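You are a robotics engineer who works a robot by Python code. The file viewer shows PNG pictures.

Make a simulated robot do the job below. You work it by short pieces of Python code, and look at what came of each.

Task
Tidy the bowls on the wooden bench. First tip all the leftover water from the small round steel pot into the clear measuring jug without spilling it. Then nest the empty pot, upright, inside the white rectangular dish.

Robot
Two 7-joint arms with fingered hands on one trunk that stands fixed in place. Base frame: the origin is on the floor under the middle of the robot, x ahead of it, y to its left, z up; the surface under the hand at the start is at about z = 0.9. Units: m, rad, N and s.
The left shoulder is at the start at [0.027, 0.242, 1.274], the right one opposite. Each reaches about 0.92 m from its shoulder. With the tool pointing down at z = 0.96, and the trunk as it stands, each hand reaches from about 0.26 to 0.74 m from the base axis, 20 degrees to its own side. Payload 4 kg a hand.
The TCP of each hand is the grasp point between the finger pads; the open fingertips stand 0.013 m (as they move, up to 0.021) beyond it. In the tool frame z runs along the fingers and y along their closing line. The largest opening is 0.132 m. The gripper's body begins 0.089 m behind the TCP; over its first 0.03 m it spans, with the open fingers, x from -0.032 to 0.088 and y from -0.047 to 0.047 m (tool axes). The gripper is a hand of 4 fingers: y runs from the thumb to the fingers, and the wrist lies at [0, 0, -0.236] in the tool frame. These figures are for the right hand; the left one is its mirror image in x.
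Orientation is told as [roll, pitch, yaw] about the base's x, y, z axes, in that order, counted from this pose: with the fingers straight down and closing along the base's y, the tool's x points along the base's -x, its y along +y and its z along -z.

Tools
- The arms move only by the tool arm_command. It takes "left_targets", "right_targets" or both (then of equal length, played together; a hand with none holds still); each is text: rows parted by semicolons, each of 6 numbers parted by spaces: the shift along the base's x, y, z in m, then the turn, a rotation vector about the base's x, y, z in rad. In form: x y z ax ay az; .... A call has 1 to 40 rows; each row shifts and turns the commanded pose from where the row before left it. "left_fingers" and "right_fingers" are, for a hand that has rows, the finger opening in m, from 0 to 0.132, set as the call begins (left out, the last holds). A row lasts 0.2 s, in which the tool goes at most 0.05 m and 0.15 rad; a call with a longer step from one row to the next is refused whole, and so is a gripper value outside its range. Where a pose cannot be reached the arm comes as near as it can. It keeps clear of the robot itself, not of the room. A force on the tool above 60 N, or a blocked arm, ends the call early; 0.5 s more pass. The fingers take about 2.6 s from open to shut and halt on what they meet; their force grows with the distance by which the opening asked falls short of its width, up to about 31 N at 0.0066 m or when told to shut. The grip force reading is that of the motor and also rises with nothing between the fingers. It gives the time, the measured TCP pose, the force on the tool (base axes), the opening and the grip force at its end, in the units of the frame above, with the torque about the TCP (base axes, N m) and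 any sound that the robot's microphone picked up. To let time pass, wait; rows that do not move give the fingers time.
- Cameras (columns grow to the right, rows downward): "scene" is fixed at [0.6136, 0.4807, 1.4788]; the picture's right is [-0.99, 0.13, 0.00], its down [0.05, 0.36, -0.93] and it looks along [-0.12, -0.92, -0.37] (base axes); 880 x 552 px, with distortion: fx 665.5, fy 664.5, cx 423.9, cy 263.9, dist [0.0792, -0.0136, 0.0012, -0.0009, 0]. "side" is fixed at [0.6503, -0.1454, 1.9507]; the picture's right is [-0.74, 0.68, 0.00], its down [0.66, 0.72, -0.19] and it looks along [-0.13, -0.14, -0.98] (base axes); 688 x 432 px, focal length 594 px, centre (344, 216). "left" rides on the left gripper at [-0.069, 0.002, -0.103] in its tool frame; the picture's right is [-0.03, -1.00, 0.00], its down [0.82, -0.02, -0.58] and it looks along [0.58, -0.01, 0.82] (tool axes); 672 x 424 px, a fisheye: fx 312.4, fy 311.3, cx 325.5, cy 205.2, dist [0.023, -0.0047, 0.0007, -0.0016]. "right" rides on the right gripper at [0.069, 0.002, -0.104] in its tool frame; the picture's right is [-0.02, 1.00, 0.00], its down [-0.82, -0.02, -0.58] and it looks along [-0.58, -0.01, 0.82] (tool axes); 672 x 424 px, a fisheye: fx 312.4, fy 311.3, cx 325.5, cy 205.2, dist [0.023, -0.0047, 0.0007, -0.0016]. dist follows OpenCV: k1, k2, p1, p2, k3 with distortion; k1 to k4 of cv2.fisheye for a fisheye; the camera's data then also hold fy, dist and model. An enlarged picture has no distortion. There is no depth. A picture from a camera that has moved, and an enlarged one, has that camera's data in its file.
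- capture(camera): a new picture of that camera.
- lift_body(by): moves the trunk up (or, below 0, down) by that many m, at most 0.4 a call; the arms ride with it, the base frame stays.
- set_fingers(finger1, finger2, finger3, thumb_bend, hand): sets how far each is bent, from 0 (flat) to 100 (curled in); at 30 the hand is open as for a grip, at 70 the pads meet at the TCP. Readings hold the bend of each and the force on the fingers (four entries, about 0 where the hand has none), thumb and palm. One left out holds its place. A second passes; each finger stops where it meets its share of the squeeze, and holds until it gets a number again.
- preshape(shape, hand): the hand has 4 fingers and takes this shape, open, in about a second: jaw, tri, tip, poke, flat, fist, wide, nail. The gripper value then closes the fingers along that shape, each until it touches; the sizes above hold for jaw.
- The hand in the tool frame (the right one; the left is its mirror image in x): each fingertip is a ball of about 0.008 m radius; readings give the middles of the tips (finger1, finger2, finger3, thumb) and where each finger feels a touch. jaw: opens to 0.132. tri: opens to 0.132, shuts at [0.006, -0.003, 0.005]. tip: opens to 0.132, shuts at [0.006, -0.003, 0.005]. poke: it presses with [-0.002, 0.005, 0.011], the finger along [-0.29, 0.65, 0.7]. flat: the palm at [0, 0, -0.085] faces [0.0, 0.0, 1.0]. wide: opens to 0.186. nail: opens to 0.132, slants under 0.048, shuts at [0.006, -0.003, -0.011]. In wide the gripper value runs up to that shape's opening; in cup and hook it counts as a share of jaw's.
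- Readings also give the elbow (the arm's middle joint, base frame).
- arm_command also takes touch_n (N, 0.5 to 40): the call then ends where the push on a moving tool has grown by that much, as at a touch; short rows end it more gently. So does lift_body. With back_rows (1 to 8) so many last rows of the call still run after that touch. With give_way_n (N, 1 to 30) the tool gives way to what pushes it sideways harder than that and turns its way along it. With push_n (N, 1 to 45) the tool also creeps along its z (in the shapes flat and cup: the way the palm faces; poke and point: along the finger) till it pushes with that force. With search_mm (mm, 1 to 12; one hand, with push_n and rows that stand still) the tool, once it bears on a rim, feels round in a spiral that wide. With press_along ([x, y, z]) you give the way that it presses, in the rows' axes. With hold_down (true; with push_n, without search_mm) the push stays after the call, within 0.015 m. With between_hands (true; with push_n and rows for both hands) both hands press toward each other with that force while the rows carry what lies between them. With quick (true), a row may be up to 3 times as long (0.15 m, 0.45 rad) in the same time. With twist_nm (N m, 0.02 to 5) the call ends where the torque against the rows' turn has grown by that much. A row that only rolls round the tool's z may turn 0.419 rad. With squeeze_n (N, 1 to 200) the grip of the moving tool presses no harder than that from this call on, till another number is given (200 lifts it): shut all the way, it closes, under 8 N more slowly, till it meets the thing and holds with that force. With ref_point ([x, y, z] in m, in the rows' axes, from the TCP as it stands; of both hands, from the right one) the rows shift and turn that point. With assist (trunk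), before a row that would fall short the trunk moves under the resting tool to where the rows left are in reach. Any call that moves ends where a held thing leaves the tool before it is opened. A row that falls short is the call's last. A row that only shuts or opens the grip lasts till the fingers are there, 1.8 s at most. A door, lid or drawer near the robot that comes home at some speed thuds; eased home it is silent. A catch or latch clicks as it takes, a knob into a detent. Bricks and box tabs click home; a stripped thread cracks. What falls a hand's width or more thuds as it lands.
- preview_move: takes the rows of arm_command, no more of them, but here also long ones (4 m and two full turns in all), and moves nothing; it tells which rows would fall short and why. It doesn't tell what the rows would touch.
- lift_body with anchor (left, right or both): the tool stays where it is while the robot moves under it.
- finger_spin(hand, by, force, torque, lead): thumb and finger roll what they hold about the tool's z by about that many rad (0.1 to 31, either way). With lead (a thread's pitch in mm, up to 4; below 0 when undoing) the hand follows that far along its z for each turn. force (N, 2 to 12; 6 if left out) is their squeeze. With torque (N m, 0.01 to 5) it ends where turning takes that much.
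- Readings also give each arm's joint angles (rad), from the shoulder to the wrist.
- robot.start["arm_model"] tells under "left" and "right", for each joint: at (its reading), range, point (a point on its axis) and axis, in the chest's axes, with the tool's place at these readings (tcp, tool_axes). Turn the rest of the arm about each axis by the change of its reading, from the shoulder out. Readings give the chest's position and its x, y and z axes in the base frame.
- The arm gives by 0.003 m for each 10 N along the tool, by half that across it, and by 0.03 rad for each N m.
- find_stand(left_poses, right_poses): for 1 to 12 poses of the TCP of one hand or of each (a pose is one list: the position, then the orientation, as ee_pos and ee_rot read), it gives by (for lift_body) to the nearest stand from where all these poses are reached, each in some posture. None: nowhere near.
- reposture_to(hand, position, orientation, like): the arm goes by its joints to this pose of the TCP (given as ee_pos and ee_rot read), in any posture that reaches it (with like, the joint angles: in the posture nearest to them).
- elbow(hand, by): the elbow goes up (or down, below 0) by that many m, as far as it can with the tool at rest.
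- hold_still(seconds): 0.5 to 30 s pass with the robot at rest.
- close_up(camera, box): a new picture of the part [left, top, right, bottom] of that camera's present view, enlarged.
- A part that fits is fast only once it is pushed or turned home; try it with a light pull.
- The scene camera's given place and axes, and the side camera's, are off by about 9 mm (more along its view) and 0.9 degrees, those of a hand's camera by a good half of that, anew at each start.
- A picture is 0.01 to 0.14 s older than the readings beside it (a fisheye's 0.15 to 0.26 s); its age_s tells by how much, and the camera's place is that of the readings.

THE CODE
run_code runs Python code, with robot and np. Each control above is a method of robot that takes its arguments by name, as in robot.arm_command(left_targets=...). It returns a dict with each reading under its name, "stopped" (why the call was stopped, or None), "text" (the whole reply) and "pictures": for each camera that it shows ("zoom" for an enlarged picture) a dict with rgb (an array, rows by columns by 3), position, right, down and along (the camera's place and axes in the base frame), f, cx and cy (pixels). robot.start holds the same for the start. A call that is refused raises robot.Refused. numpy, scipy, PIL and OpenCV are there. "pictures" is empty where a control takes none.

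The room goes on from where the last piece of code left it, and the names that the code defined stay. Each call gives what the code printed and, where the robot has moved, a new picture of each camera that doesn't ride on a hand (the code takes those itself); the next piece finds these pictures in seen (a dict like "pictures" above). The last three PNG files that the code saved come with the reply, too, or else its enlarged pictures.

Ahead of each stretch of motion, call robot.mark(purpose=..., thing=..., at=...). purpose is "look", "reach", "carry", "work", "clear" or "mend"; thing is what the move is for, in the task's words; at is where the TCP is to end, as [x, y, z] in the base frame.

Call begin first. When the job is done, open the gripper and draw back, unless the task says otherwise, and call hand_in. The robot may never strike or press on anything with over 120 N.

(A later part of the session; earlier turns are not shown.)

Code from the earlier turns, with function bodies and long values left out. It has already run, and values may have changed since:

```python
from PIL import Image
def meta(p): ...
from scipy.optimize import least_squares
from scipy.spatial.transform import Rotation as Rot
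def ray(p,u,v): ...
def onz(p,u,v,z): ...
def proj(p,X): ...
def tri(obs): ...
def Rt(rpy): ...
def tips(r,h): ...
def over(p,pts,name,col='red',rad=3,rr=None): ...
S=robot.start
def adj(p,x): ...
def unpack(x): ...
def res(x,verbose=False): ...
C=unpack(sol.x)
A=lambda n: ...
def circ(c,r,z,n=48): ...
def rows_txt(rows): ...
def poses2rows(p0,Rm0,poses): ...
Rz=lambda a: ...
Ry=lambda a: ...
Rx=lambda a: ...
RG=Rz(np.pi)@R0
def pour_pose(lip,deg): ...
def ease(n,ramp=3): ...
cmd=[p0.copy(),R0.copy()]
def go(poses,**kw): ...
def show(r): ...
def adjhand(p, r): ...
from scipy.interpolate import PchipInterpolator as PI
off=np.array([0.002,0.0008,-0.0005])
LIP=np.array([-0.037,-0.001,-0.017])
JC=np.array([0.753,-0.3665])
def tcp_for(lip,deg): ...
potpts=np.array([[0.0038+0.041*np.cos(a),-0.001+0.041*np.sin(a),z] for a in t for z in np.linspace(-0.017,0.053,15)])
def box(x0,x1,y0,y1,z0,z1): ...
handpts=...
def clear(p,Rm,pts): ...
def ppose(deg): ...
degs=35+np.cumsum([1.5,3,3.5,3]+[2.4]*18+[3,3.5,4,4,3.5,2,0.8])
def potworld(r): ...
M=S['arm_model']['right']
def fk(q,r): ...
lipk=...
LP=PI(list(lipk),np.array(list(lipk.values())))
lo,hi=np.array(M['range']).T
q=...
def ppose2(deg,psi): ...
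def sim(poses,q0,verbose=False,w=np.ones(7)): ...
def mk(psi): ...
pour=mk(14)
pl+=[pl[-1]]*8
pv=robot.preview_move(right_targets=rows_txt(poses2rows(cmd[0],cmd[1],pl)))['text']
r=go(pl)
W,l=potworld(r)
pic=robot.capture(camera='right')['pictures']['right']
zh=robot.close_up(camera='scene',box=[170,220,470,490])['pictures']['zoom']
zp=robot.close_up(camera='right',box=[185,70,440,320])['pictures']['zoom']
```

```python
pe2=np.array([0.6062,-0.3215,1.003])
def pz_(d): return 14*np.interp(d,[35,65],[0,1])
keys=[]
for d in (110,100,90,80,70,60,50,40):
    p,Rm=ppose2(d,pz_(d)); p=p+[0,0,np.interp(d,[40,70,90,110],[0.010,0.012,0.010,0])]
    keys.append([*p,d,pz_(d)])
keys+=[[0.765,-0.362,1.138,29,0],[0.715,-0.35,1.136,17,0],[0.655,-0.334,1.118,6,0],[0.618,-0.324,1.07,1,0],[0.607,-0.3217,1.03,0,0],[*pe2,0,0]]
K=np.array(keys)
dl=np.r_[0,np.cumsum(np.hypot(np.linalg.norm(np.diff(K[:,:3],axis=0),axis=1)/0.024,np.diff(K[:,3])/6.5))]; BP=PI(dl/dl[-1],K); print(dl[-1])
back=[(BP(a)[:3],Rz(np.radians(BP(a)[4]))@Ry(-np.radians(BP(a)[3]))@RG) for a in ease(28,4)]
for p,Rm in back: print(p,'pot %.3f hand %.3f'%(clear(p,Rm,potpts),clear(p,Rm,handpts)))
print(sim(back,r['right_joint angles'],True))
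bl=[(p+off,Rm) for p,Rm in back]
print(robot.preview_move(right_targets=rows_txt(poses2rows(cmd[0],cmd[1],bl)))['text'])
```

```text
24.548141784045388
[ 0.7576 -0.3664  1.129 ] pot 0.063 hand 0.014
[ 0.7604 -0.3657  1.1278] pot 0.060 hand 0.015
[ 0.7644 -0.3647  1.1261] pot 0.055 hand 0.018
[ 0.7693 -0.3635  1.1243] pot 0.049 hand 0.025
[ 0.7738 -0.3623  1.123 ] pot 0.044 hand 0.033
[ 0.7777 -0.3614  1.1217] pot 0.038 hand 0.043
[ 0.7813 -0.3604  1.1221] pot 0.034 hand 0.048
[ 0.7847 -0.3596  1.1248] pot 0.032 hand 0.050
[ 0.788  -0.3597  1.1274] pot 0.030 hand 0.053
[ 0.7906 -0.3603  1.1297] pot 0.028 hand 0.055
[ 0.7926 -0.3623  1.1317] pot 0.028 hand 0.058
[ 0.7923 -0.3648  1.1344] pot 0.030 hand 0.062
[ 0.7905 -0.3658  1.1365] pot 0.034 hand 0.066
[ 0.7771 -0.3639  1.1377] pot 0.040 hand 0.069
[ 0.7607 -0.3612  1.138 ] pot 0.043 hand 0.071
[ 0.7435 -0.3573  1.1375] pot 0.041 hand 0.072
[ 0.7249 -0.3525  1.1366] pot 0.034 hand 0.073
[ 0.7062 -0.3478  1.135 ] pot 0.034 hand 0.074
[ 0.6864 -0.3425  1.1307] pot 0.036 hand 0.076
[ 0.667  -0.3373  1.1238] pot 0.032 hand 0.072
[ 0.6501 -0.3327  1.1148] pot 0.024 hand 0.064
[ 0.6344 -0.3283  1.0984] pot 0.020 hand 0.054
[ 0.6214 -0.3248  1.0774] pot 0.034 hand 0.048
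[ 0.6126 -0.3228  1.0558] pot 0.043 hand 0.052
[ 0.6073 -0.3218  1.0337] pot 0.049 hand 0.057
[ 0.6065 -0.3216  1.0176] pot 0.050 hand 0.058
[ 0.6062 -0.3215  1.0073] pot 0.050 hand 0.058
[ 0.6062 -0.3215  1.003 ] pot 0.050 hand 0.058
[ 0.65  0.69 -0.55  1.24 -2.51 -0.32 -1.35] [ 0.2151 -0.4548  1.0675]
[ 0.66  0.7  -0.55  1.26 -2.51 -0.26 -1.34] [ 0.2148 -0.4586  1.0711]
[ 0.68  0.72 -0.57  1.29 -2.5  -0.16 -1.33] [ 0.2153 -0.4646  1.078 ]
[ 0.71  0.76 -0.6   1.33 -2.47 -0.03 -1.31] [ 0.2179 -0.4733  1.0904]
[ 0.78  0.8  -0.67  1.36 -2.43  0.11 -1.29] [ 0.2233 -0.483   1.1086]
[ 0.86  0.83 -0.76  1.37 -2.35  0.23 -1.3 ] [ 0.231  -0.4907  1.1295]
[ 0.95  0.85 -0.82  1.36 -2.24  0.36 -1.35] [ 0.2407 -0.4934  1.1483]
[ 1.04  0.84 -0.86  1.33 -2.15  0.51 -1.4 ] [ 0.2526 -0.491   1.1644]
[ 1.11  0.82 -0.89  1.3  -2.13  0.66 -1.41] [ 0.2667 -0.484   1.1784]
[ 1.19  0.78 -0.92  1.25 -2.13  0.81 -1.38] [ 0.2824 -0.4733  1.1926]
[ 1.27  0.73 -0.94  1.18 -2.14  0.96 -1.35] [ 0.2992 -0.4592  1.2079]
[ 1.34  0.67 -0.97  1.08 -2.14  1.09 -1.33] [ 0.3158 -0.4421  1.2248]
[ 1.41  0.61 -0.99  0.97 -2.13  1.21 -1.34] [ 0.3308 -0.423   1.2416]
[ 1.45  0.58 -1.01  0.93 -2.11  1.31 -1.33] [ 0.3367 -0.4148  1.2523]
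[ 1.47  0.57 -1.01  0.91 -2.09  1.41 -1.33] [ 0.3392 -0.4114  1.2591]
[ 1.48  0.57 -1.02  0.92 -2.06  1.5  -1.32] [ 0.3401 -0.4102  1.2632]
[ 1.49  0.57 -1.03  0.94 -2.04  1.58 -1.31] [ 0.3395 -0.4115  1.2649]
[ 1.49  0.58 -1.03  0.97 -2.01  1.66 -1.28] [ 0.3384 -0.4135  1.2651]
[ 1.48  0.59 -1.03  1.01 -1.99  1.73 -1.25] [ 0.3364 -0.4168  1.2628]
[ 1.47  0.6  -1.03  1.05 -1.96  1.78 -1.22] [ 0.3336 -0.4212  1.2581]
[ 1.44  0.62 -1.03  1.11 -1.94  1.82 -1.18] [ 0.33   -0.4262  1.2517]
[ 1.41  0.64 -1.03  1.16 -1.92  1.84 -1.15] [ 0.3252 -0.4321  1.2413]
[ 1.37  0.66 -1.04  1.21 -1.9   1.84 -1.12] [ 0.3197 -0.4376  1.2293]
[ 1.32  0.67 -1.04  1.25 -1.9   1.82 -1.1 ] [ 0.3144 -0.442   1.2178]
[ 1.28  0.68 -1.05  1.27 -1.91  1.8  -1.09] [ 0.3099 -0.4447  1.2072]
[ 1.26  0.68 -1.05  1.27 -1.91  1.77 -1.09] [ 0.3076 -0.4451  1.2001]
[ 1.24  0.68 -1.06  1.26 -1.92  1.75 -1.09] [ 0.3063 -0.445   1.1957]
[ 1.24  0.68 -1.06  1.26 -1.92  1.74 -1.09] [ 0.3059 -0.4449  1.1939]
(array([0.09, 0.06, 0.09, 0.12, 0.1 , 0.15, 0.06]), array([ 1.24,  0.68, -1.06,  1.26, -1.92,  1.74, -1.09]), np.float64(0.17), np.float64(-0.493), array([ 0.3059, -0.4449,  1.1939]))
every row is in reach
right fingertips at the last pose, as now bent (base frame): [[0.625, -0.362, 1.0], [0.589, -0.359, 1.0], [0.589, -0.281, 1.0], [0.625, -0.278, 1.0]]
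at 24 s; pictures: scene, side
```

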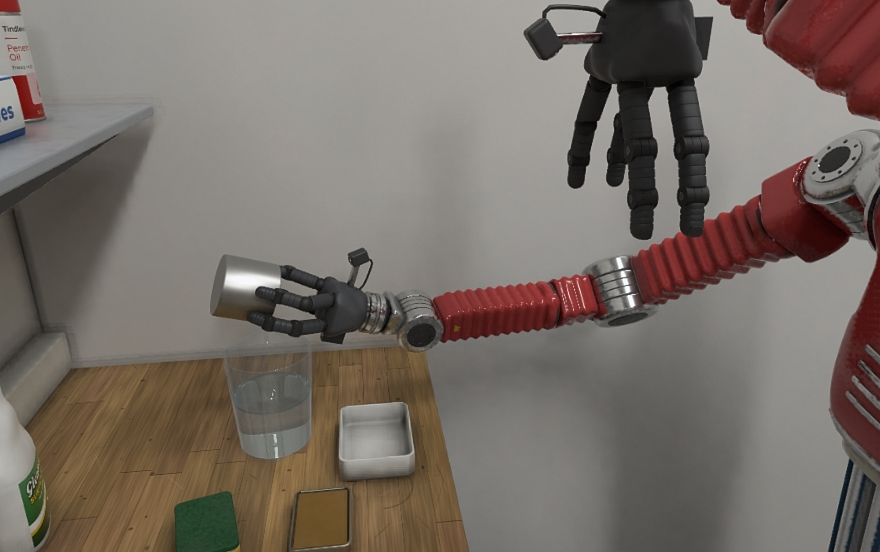

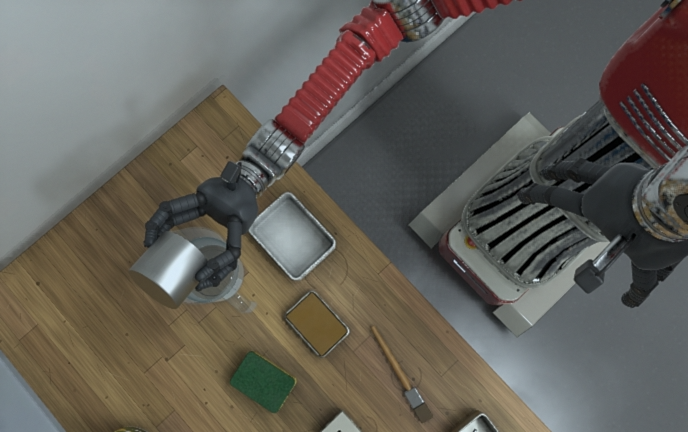

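```python
K[10,:3]=[0.653,-0.334,1.123];K[11,:3]=[0.615,-0.324,1.074]
BP=PI(dl/dl[-1],K)
back=[(BP(a)[:3],Rz(np.radians(BP(a)[4]))@Ry(-np.radians(BP(a)[3]))@RG) for a in ease(28,4)]
print(min(clear(p,Rm,potpts) for p,Rm in back))
robot.mark(purpose='carry',thing='empty steel pot into the white rectangular dish',at=[0.6062,-0.3215,0.956])
r=go([(p+off,Rm) for p,Rm in back])
W,l=potworld(r); print('bottom centre',W[48:].mean(0))
pic=robot.capture(camera='right')['pictures']['right']
rect=np.array([[x,y,0.932] for x in np.linspace(0.56,0.66,11) for y in np.linspace(-0.387,-0.254,14) if x in(0.56,0.66) or y in (-0.387,-0.254)])
over(adjhand(pic,r),rect,'o1.png',rad=1)
zs=robot.close_up(camera='scene',box=[300,340,460,500])['pictures']['zoom']
over(adj(zs,C['sc']),np.vstack([W,rect]),'o2.png',rad=1)
zp=robot.close_up(camera='right',box=[170,20,460,300])['pictures']['zoom']; Image.fromarray(zp['rgb']).save('o3.png')
```

```text
0.02459465932376815
max step 0.026 0.129 28
stopped None t 30.1
  right_ee_pos [0.6069, -0.3198, 1.0048]
  right_ee_rot [-0.002, 0.0, 3.142]
  right_ft_force [-0.9, -0.3, -3.0]
  right_moment [0.02, 0.03, 0.0]
  right_finger_gap 0.0658
  right_finger_force 21.8
  right_shape jaw
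  right_bend [50.0, 52.0, 51.0, 48.0]
  right_finger forces [22.5, 21.6, 21.7, 0.0, 22.9, 0.0]
  right_fingertips [[0.0176, 0.0406, 0.0053], [-0.0174, 0.0377, 0.0054], [-0.0183, -0.0401, 0.0051], [0.0186, -0.0432, 0.0046]]
  right_touch [[0.0154, 0.037, 0.005], [-0.0175, 0.0337, 0.0049], [-0.0164, -0.0357, 0.005], [0.0167, -0.0384, 0.0042]]
  right_joint angles [1.274, 0.688, -1.105, 1.26, -1.888, 1.731, -1.082]
  right_elbow [0.3088, -0.4446, 1.2048]
  chest position [0.0089, -0.0003, 1.2775]
["right joints allow a turn about the tool's z of: [4.189, -1.92]"]
bottom centre [ 0.6107 -0.3187  0.9518]
at 30 s; pictures: scene, side, o1.png, o2.png, o3.png
```

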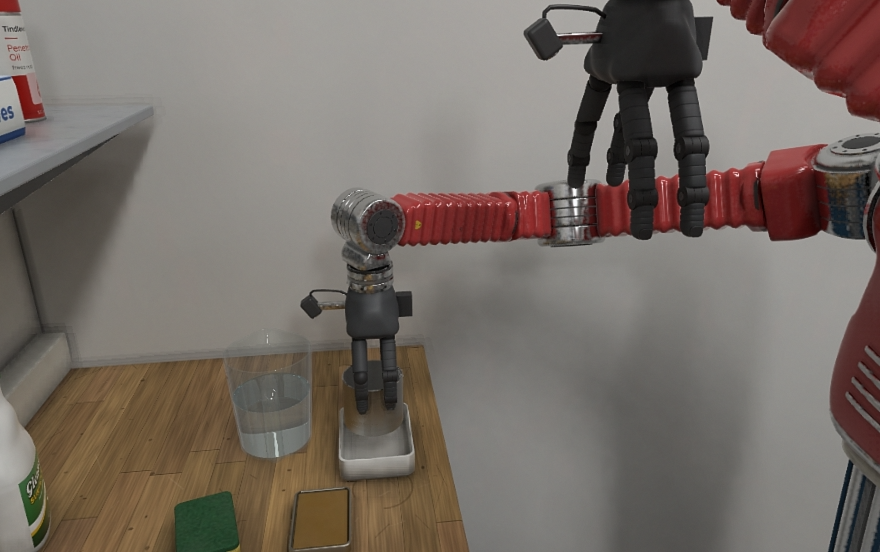

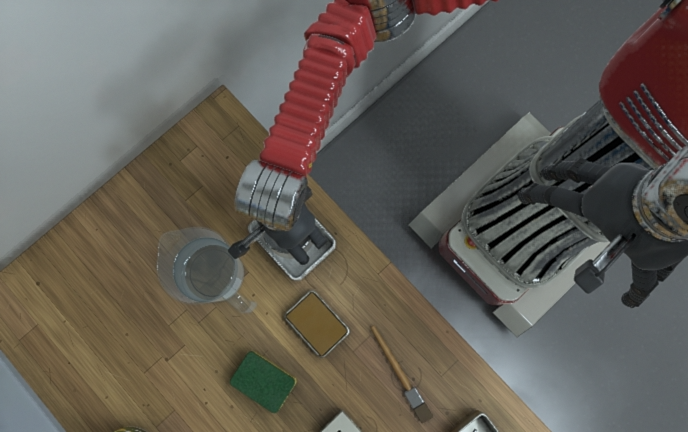

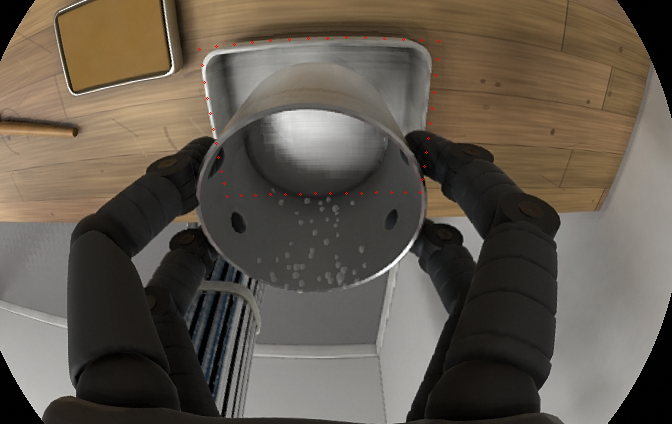

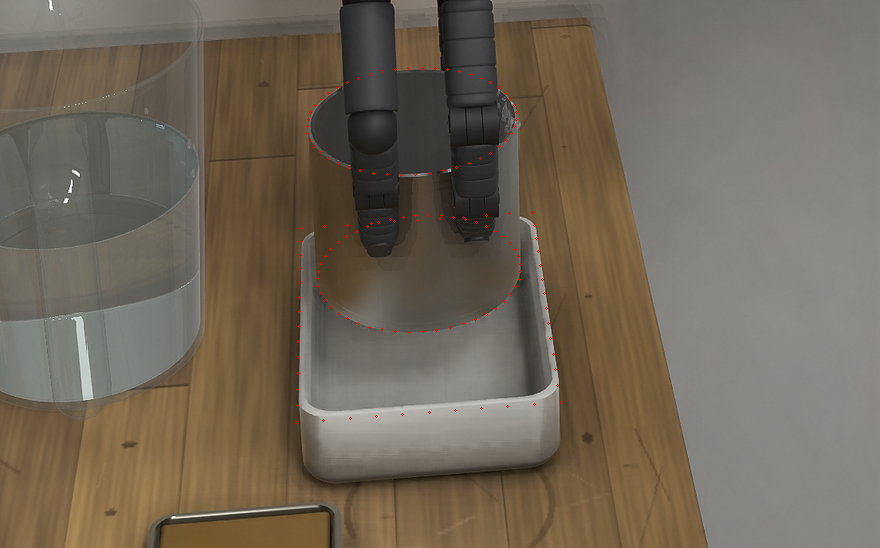

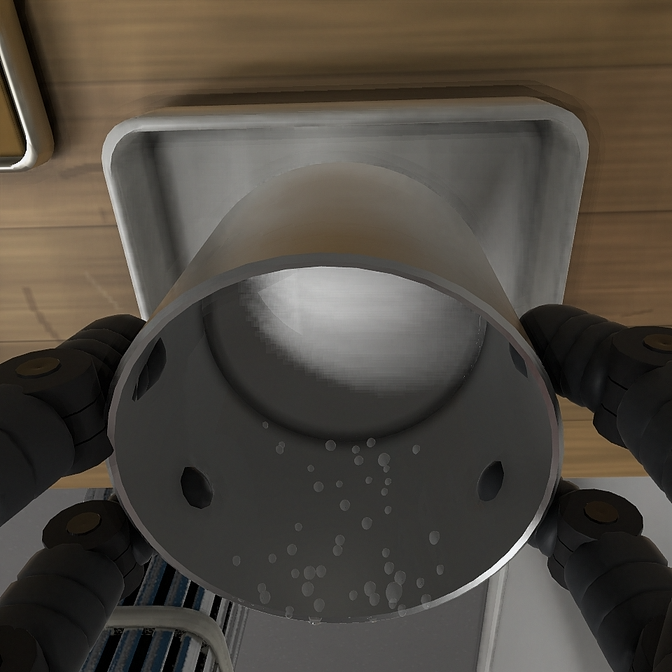

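```python
rows=[[-0.0005,-0.0007,-0.005,0,0,0]]*2+[[0,0,-0.005,0,0,0]]*6+[[0,0,-0.003,0,0,0]]+[[0,0,-0.002,0,0,0]]*6
r=robot.arm_command(right_targets=rows_txt(rows),touch_n=4); show(r)
W,l=potworld(r); print('bottom centre',W[48:].mean(0))
zs=robot.close_up(camera='scene',box=[300,340,460,500])['pictures']['zoom']; Image.fromarray(zs['rgb']).save('o2.png')
pic=robot.capture(camera='right')['pictures']['right']; Image.fromarray(pic['rgb']).save('o1.png')
```

```text
stopped stopped in row 14 (right hand): the force on the tool changed by as much as was asked; the commanded pose now lies on the row's line, as far along as the tool got t 33.5
  right_ee_pos [0.6067, -0.3217, 0.9575]
  right_ee_rot [-0.002, 0.0, 3.142]
  right_ft_force [0.1, 0.0, 1.1]
  right_moment [-0.01, 0.06, 0.03]
  right_finger_gap 0.0658
  right_finger_force 22.4
  right_shape jaw
  right_bend [50.0, 52.0, 51.0, 48.0]
  right_finger forces [22.3, 21.5, 21.9, 0.0, 23.0, 0.0]
  right_fingertips [[0.0176, 0.0406, 0.0053], [-0.0174, 0.0377, 0.0054], [-0.0183, -0.0401, 0.0051], [0.0186, -0.0432, 0.0046]]
  right_touch [[0.0156, 0.0374, 0.0046], [-0.0168, 0.034, 0.0047], [-0.0164, -0.0362, 0.0053], [0.0164, -0.0388, 0.0047]]
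  right_joint angles [1.208, 0.686, -1.127, 1.236, -1.913, 1.644, -1.1]
  right_elbow [0.3019, -0.445, 1.1836]
  chest position [0.0085, -0.0003, 1.2775]
["right joints allow a turn about the tool's z of: [4.363, -1.92]", "stopped in row 14 (right hand): the force on the tool changed by as much as was asked; the commanded pose now lies on the row's line, as far along as the tool got"]
bottom centre [ 0.6105 -0.3206  0.9045]
at 34 s; pictures: scene, side, o2.png, o1.png
```

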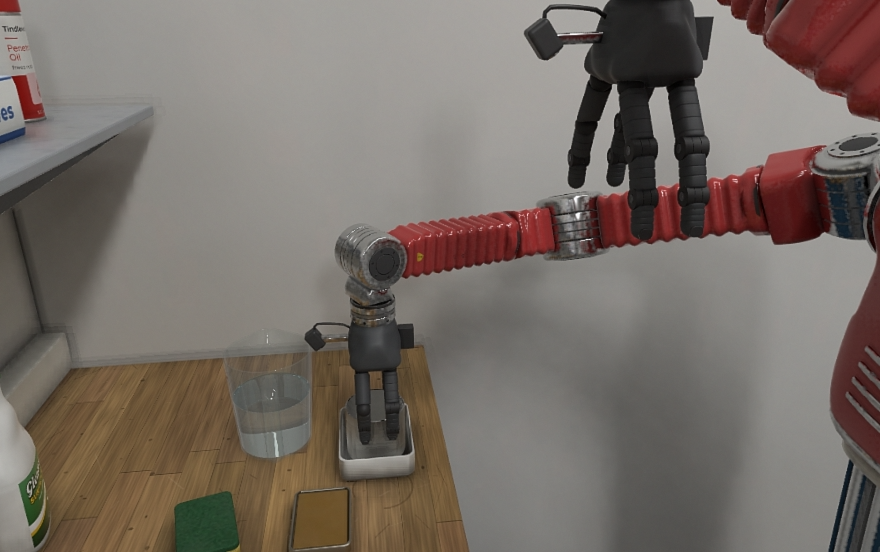

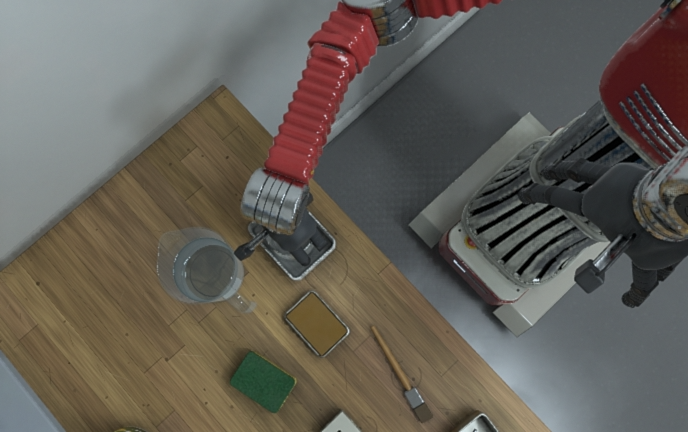

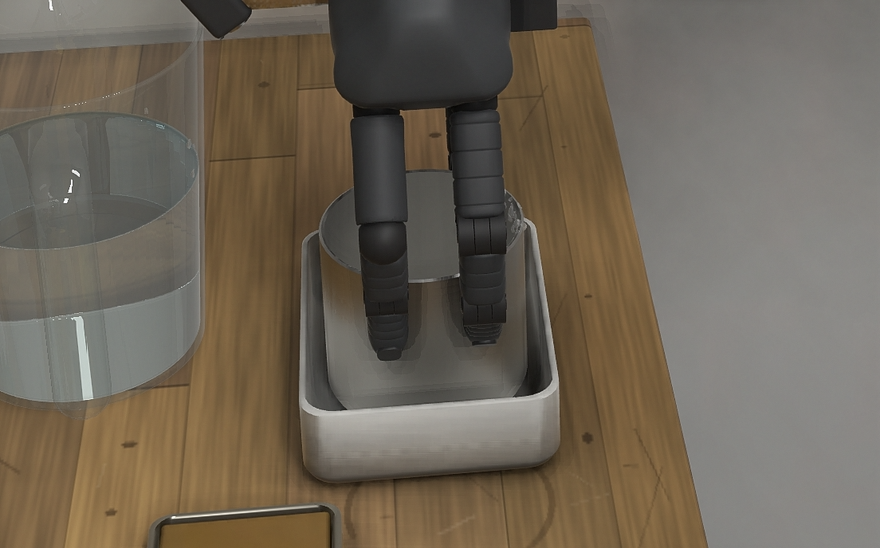

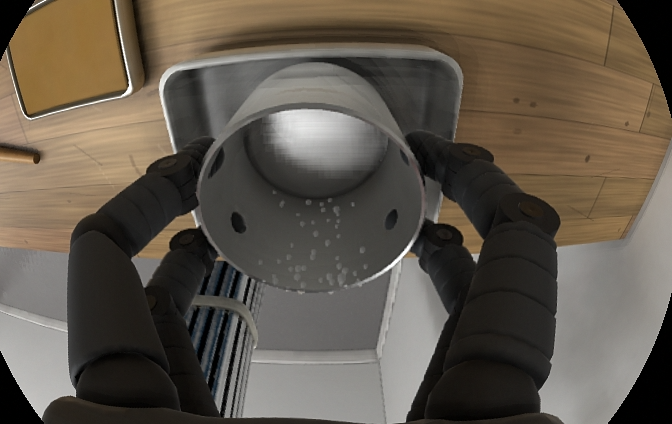

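```python
here=np.array(r['right_ee_pos']); end=np.array([0.53,-0.30,1.14])
robot.mark(purpose='clear',thing='steel pot in the white rectangular dish',at=end.tolist())
r=robot.arm_command(right_targets='0 0 0 0 0 0',right_fingers=0.11); show(r)
assert r['right_finger_gap']>0.1
K=np.array([here,here+[0,0,0.045],here+[-0.02,0.005,0.11],end])
dl=np.r_[0,np.cumsum(np.linalg.norm(np.diff(K,axis=0),axis=1))]; UP=PI(dl/dl[-1],K)
cmd[0]=here.copy(); cmd[1]=RG
r=go([(UP(a),RG) for a in ease(11,3)],right_fingers=0.132)
zs=robot.close_up(camera='scene',box=[200,310,470,500])['pictures']['zoom']; Image.fromarray(zs['rgb']).save('o2.png')
zt_=robot.close_up(camera='side',box=[130,170,390,340])['pictures']['zoom']; Image.fromarray(zt_['rgb']).save('o3.png')
pic=robot.capture(camera='right')['pictures']['right']; Image.fromarray(pic['rgb']).save('o1.png')
```

```text
stopped None t 35.2
  right_ee_pos [0.6068, -0.3218, 0.9572]
  right_ee_rot [-0.002, 0.0, 3.142]
  right_ft_force [0.0, 0.2, -0.4]
  right_mean force [-0.06, -0.03, 0.46]
  right_moment [-0.02, -0.04, 0.01]
  right_finger_gap 0.1079
  right_finger_force 0.1
  right_shape jaw
  right_bend [37.0, 37.0, 37.0, 38.0]
  right_finger forces [0.0, 0.1, 0.1, 0.0, 0.0, 0.1]
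  right_fingertips [[0.0183, 0.0623, 0.0052], [-0.0184, 0.0629, 0.005], [-0.0172, -0.0618, 0.0048], [0.0178, -0.0632, 0.0041]]
  right_joint angles [1.208, 0.686, -1.127, 1.237, -1.915, 1.642, -1.098]
  right_elbow [0.3019, -0.445, 1.1836]
  chest position [0.0087, -0.0003, 1.2775]
["right joints allow a turn about the tool's z of: [4.363, -1.92]"]
max step 0.0253 0.0 11
stopped None t 38.0
  right_ee_pos [0.5294, -0.3002, 1.1383]
  right_ee_rot [-0.002, 0.002, 3.142]
  right_ft_force [0.2, 0.3, -0.3]
  right_moment [0.04, 0.0, 0.03]
  right_finger_gap 0.131
  right_finger_force 0.0
  right_shape jaw
  right_bend [30.0, 30.0, 30.0, 31.0]
  right_finger forces [0.0, 0.1, 0.0, 0.0, 0.0, 0.1]
  right_fingertips [[0.0179, 0.0743, 0.0049], [-0.0169, 0.0733, 0.0045], [-0.0181, -0.074, 0.0052], [0.0182, -0.0741, 0.0051]]
  right_joint angles [1.628, 0.876, -1.353, 1.623, -1.536, 1.81, -0.817]
  right_elbow [0.2765, -0.4948, 1.2993]
  chest position [0.0075, -0.001, 1.2825]
["right joints allow a turn about the tool's z of: [3.84, -2.094]"]
at 38 s; pictures: scene, side, o2.png, o3.png, o1.png
```

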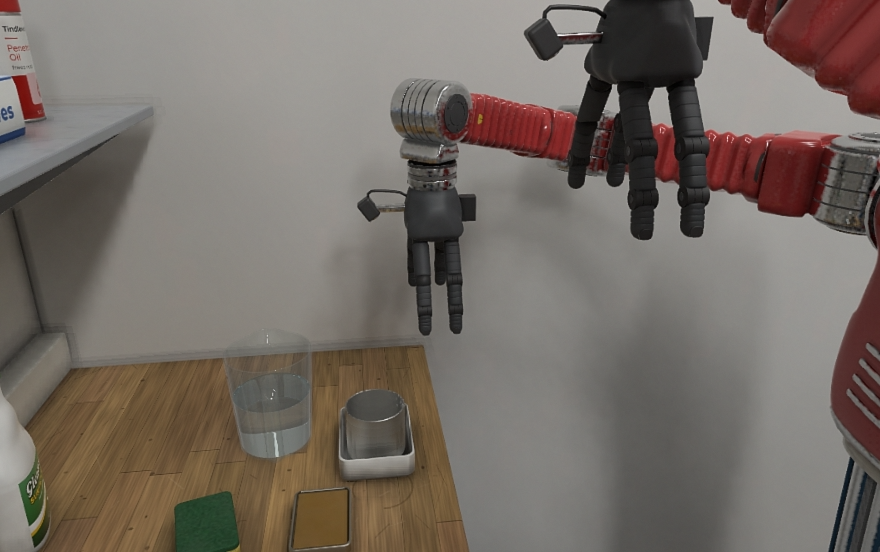

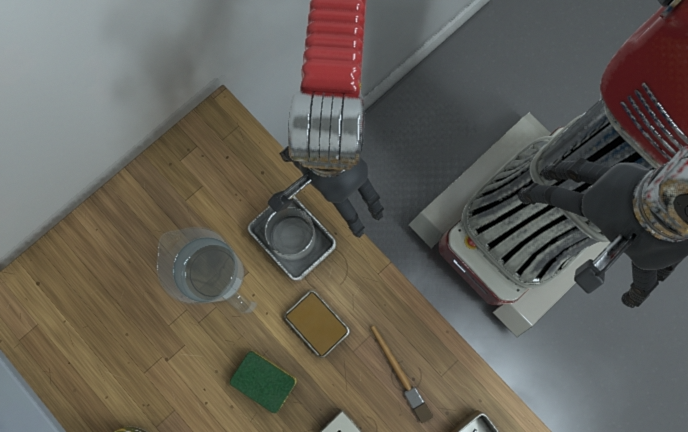

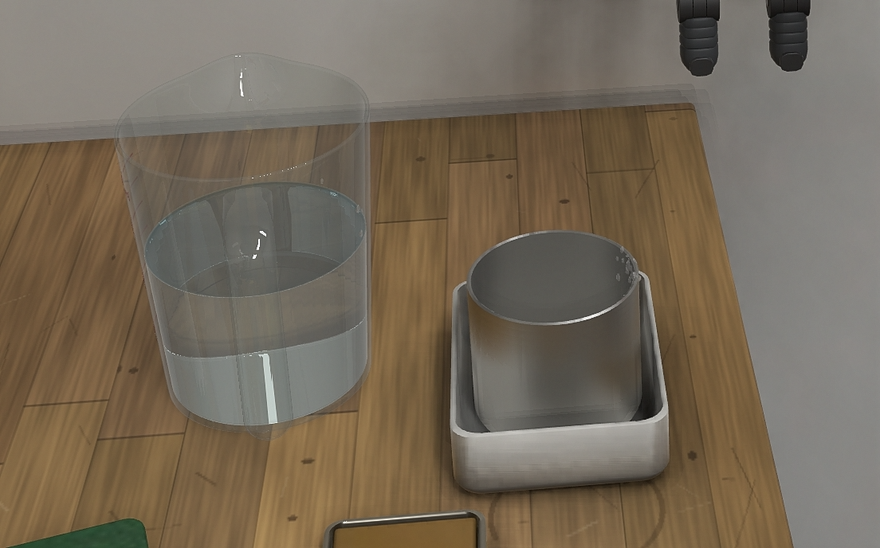

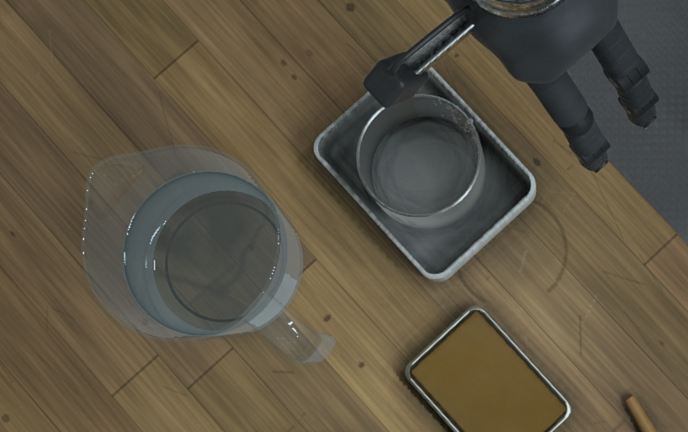

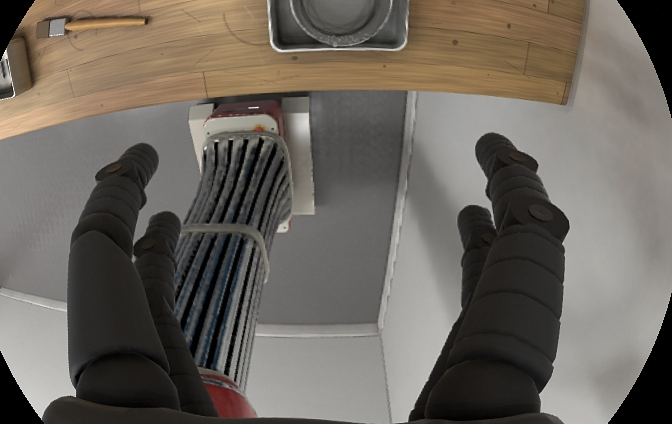

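```python
def level(cam,pts):
    f=lambda q:[np.linalg.norm(onz(cam,u,v,q[0])[:2]-JC)-q[1] for u,v in pts]
    return least_squares(f,[0.96,0.053]).x
b=level(A('sc_jug'),[(470,239),(420,377),(317,322),(575,290)])
a=level(adj(zs,C['sc']),[(275,182),(235,297),(146,252),(364,224)])
print(b,a,'ml gained',np.pi*((a[1]+b[1])/2)**2*(a[0]-b[0])*1e6,'pot held about',np.pi*0.039**2*0.021*1e6)
```

```text
[0.9659 0.0526] [0.9775 0.0526] ml gained 100.31481082983866 pot held about 100.3456109483116
at 38 s; pictures: none, as the robot has not moved
```

Request:
hand_in()

```text
Handed in.
```

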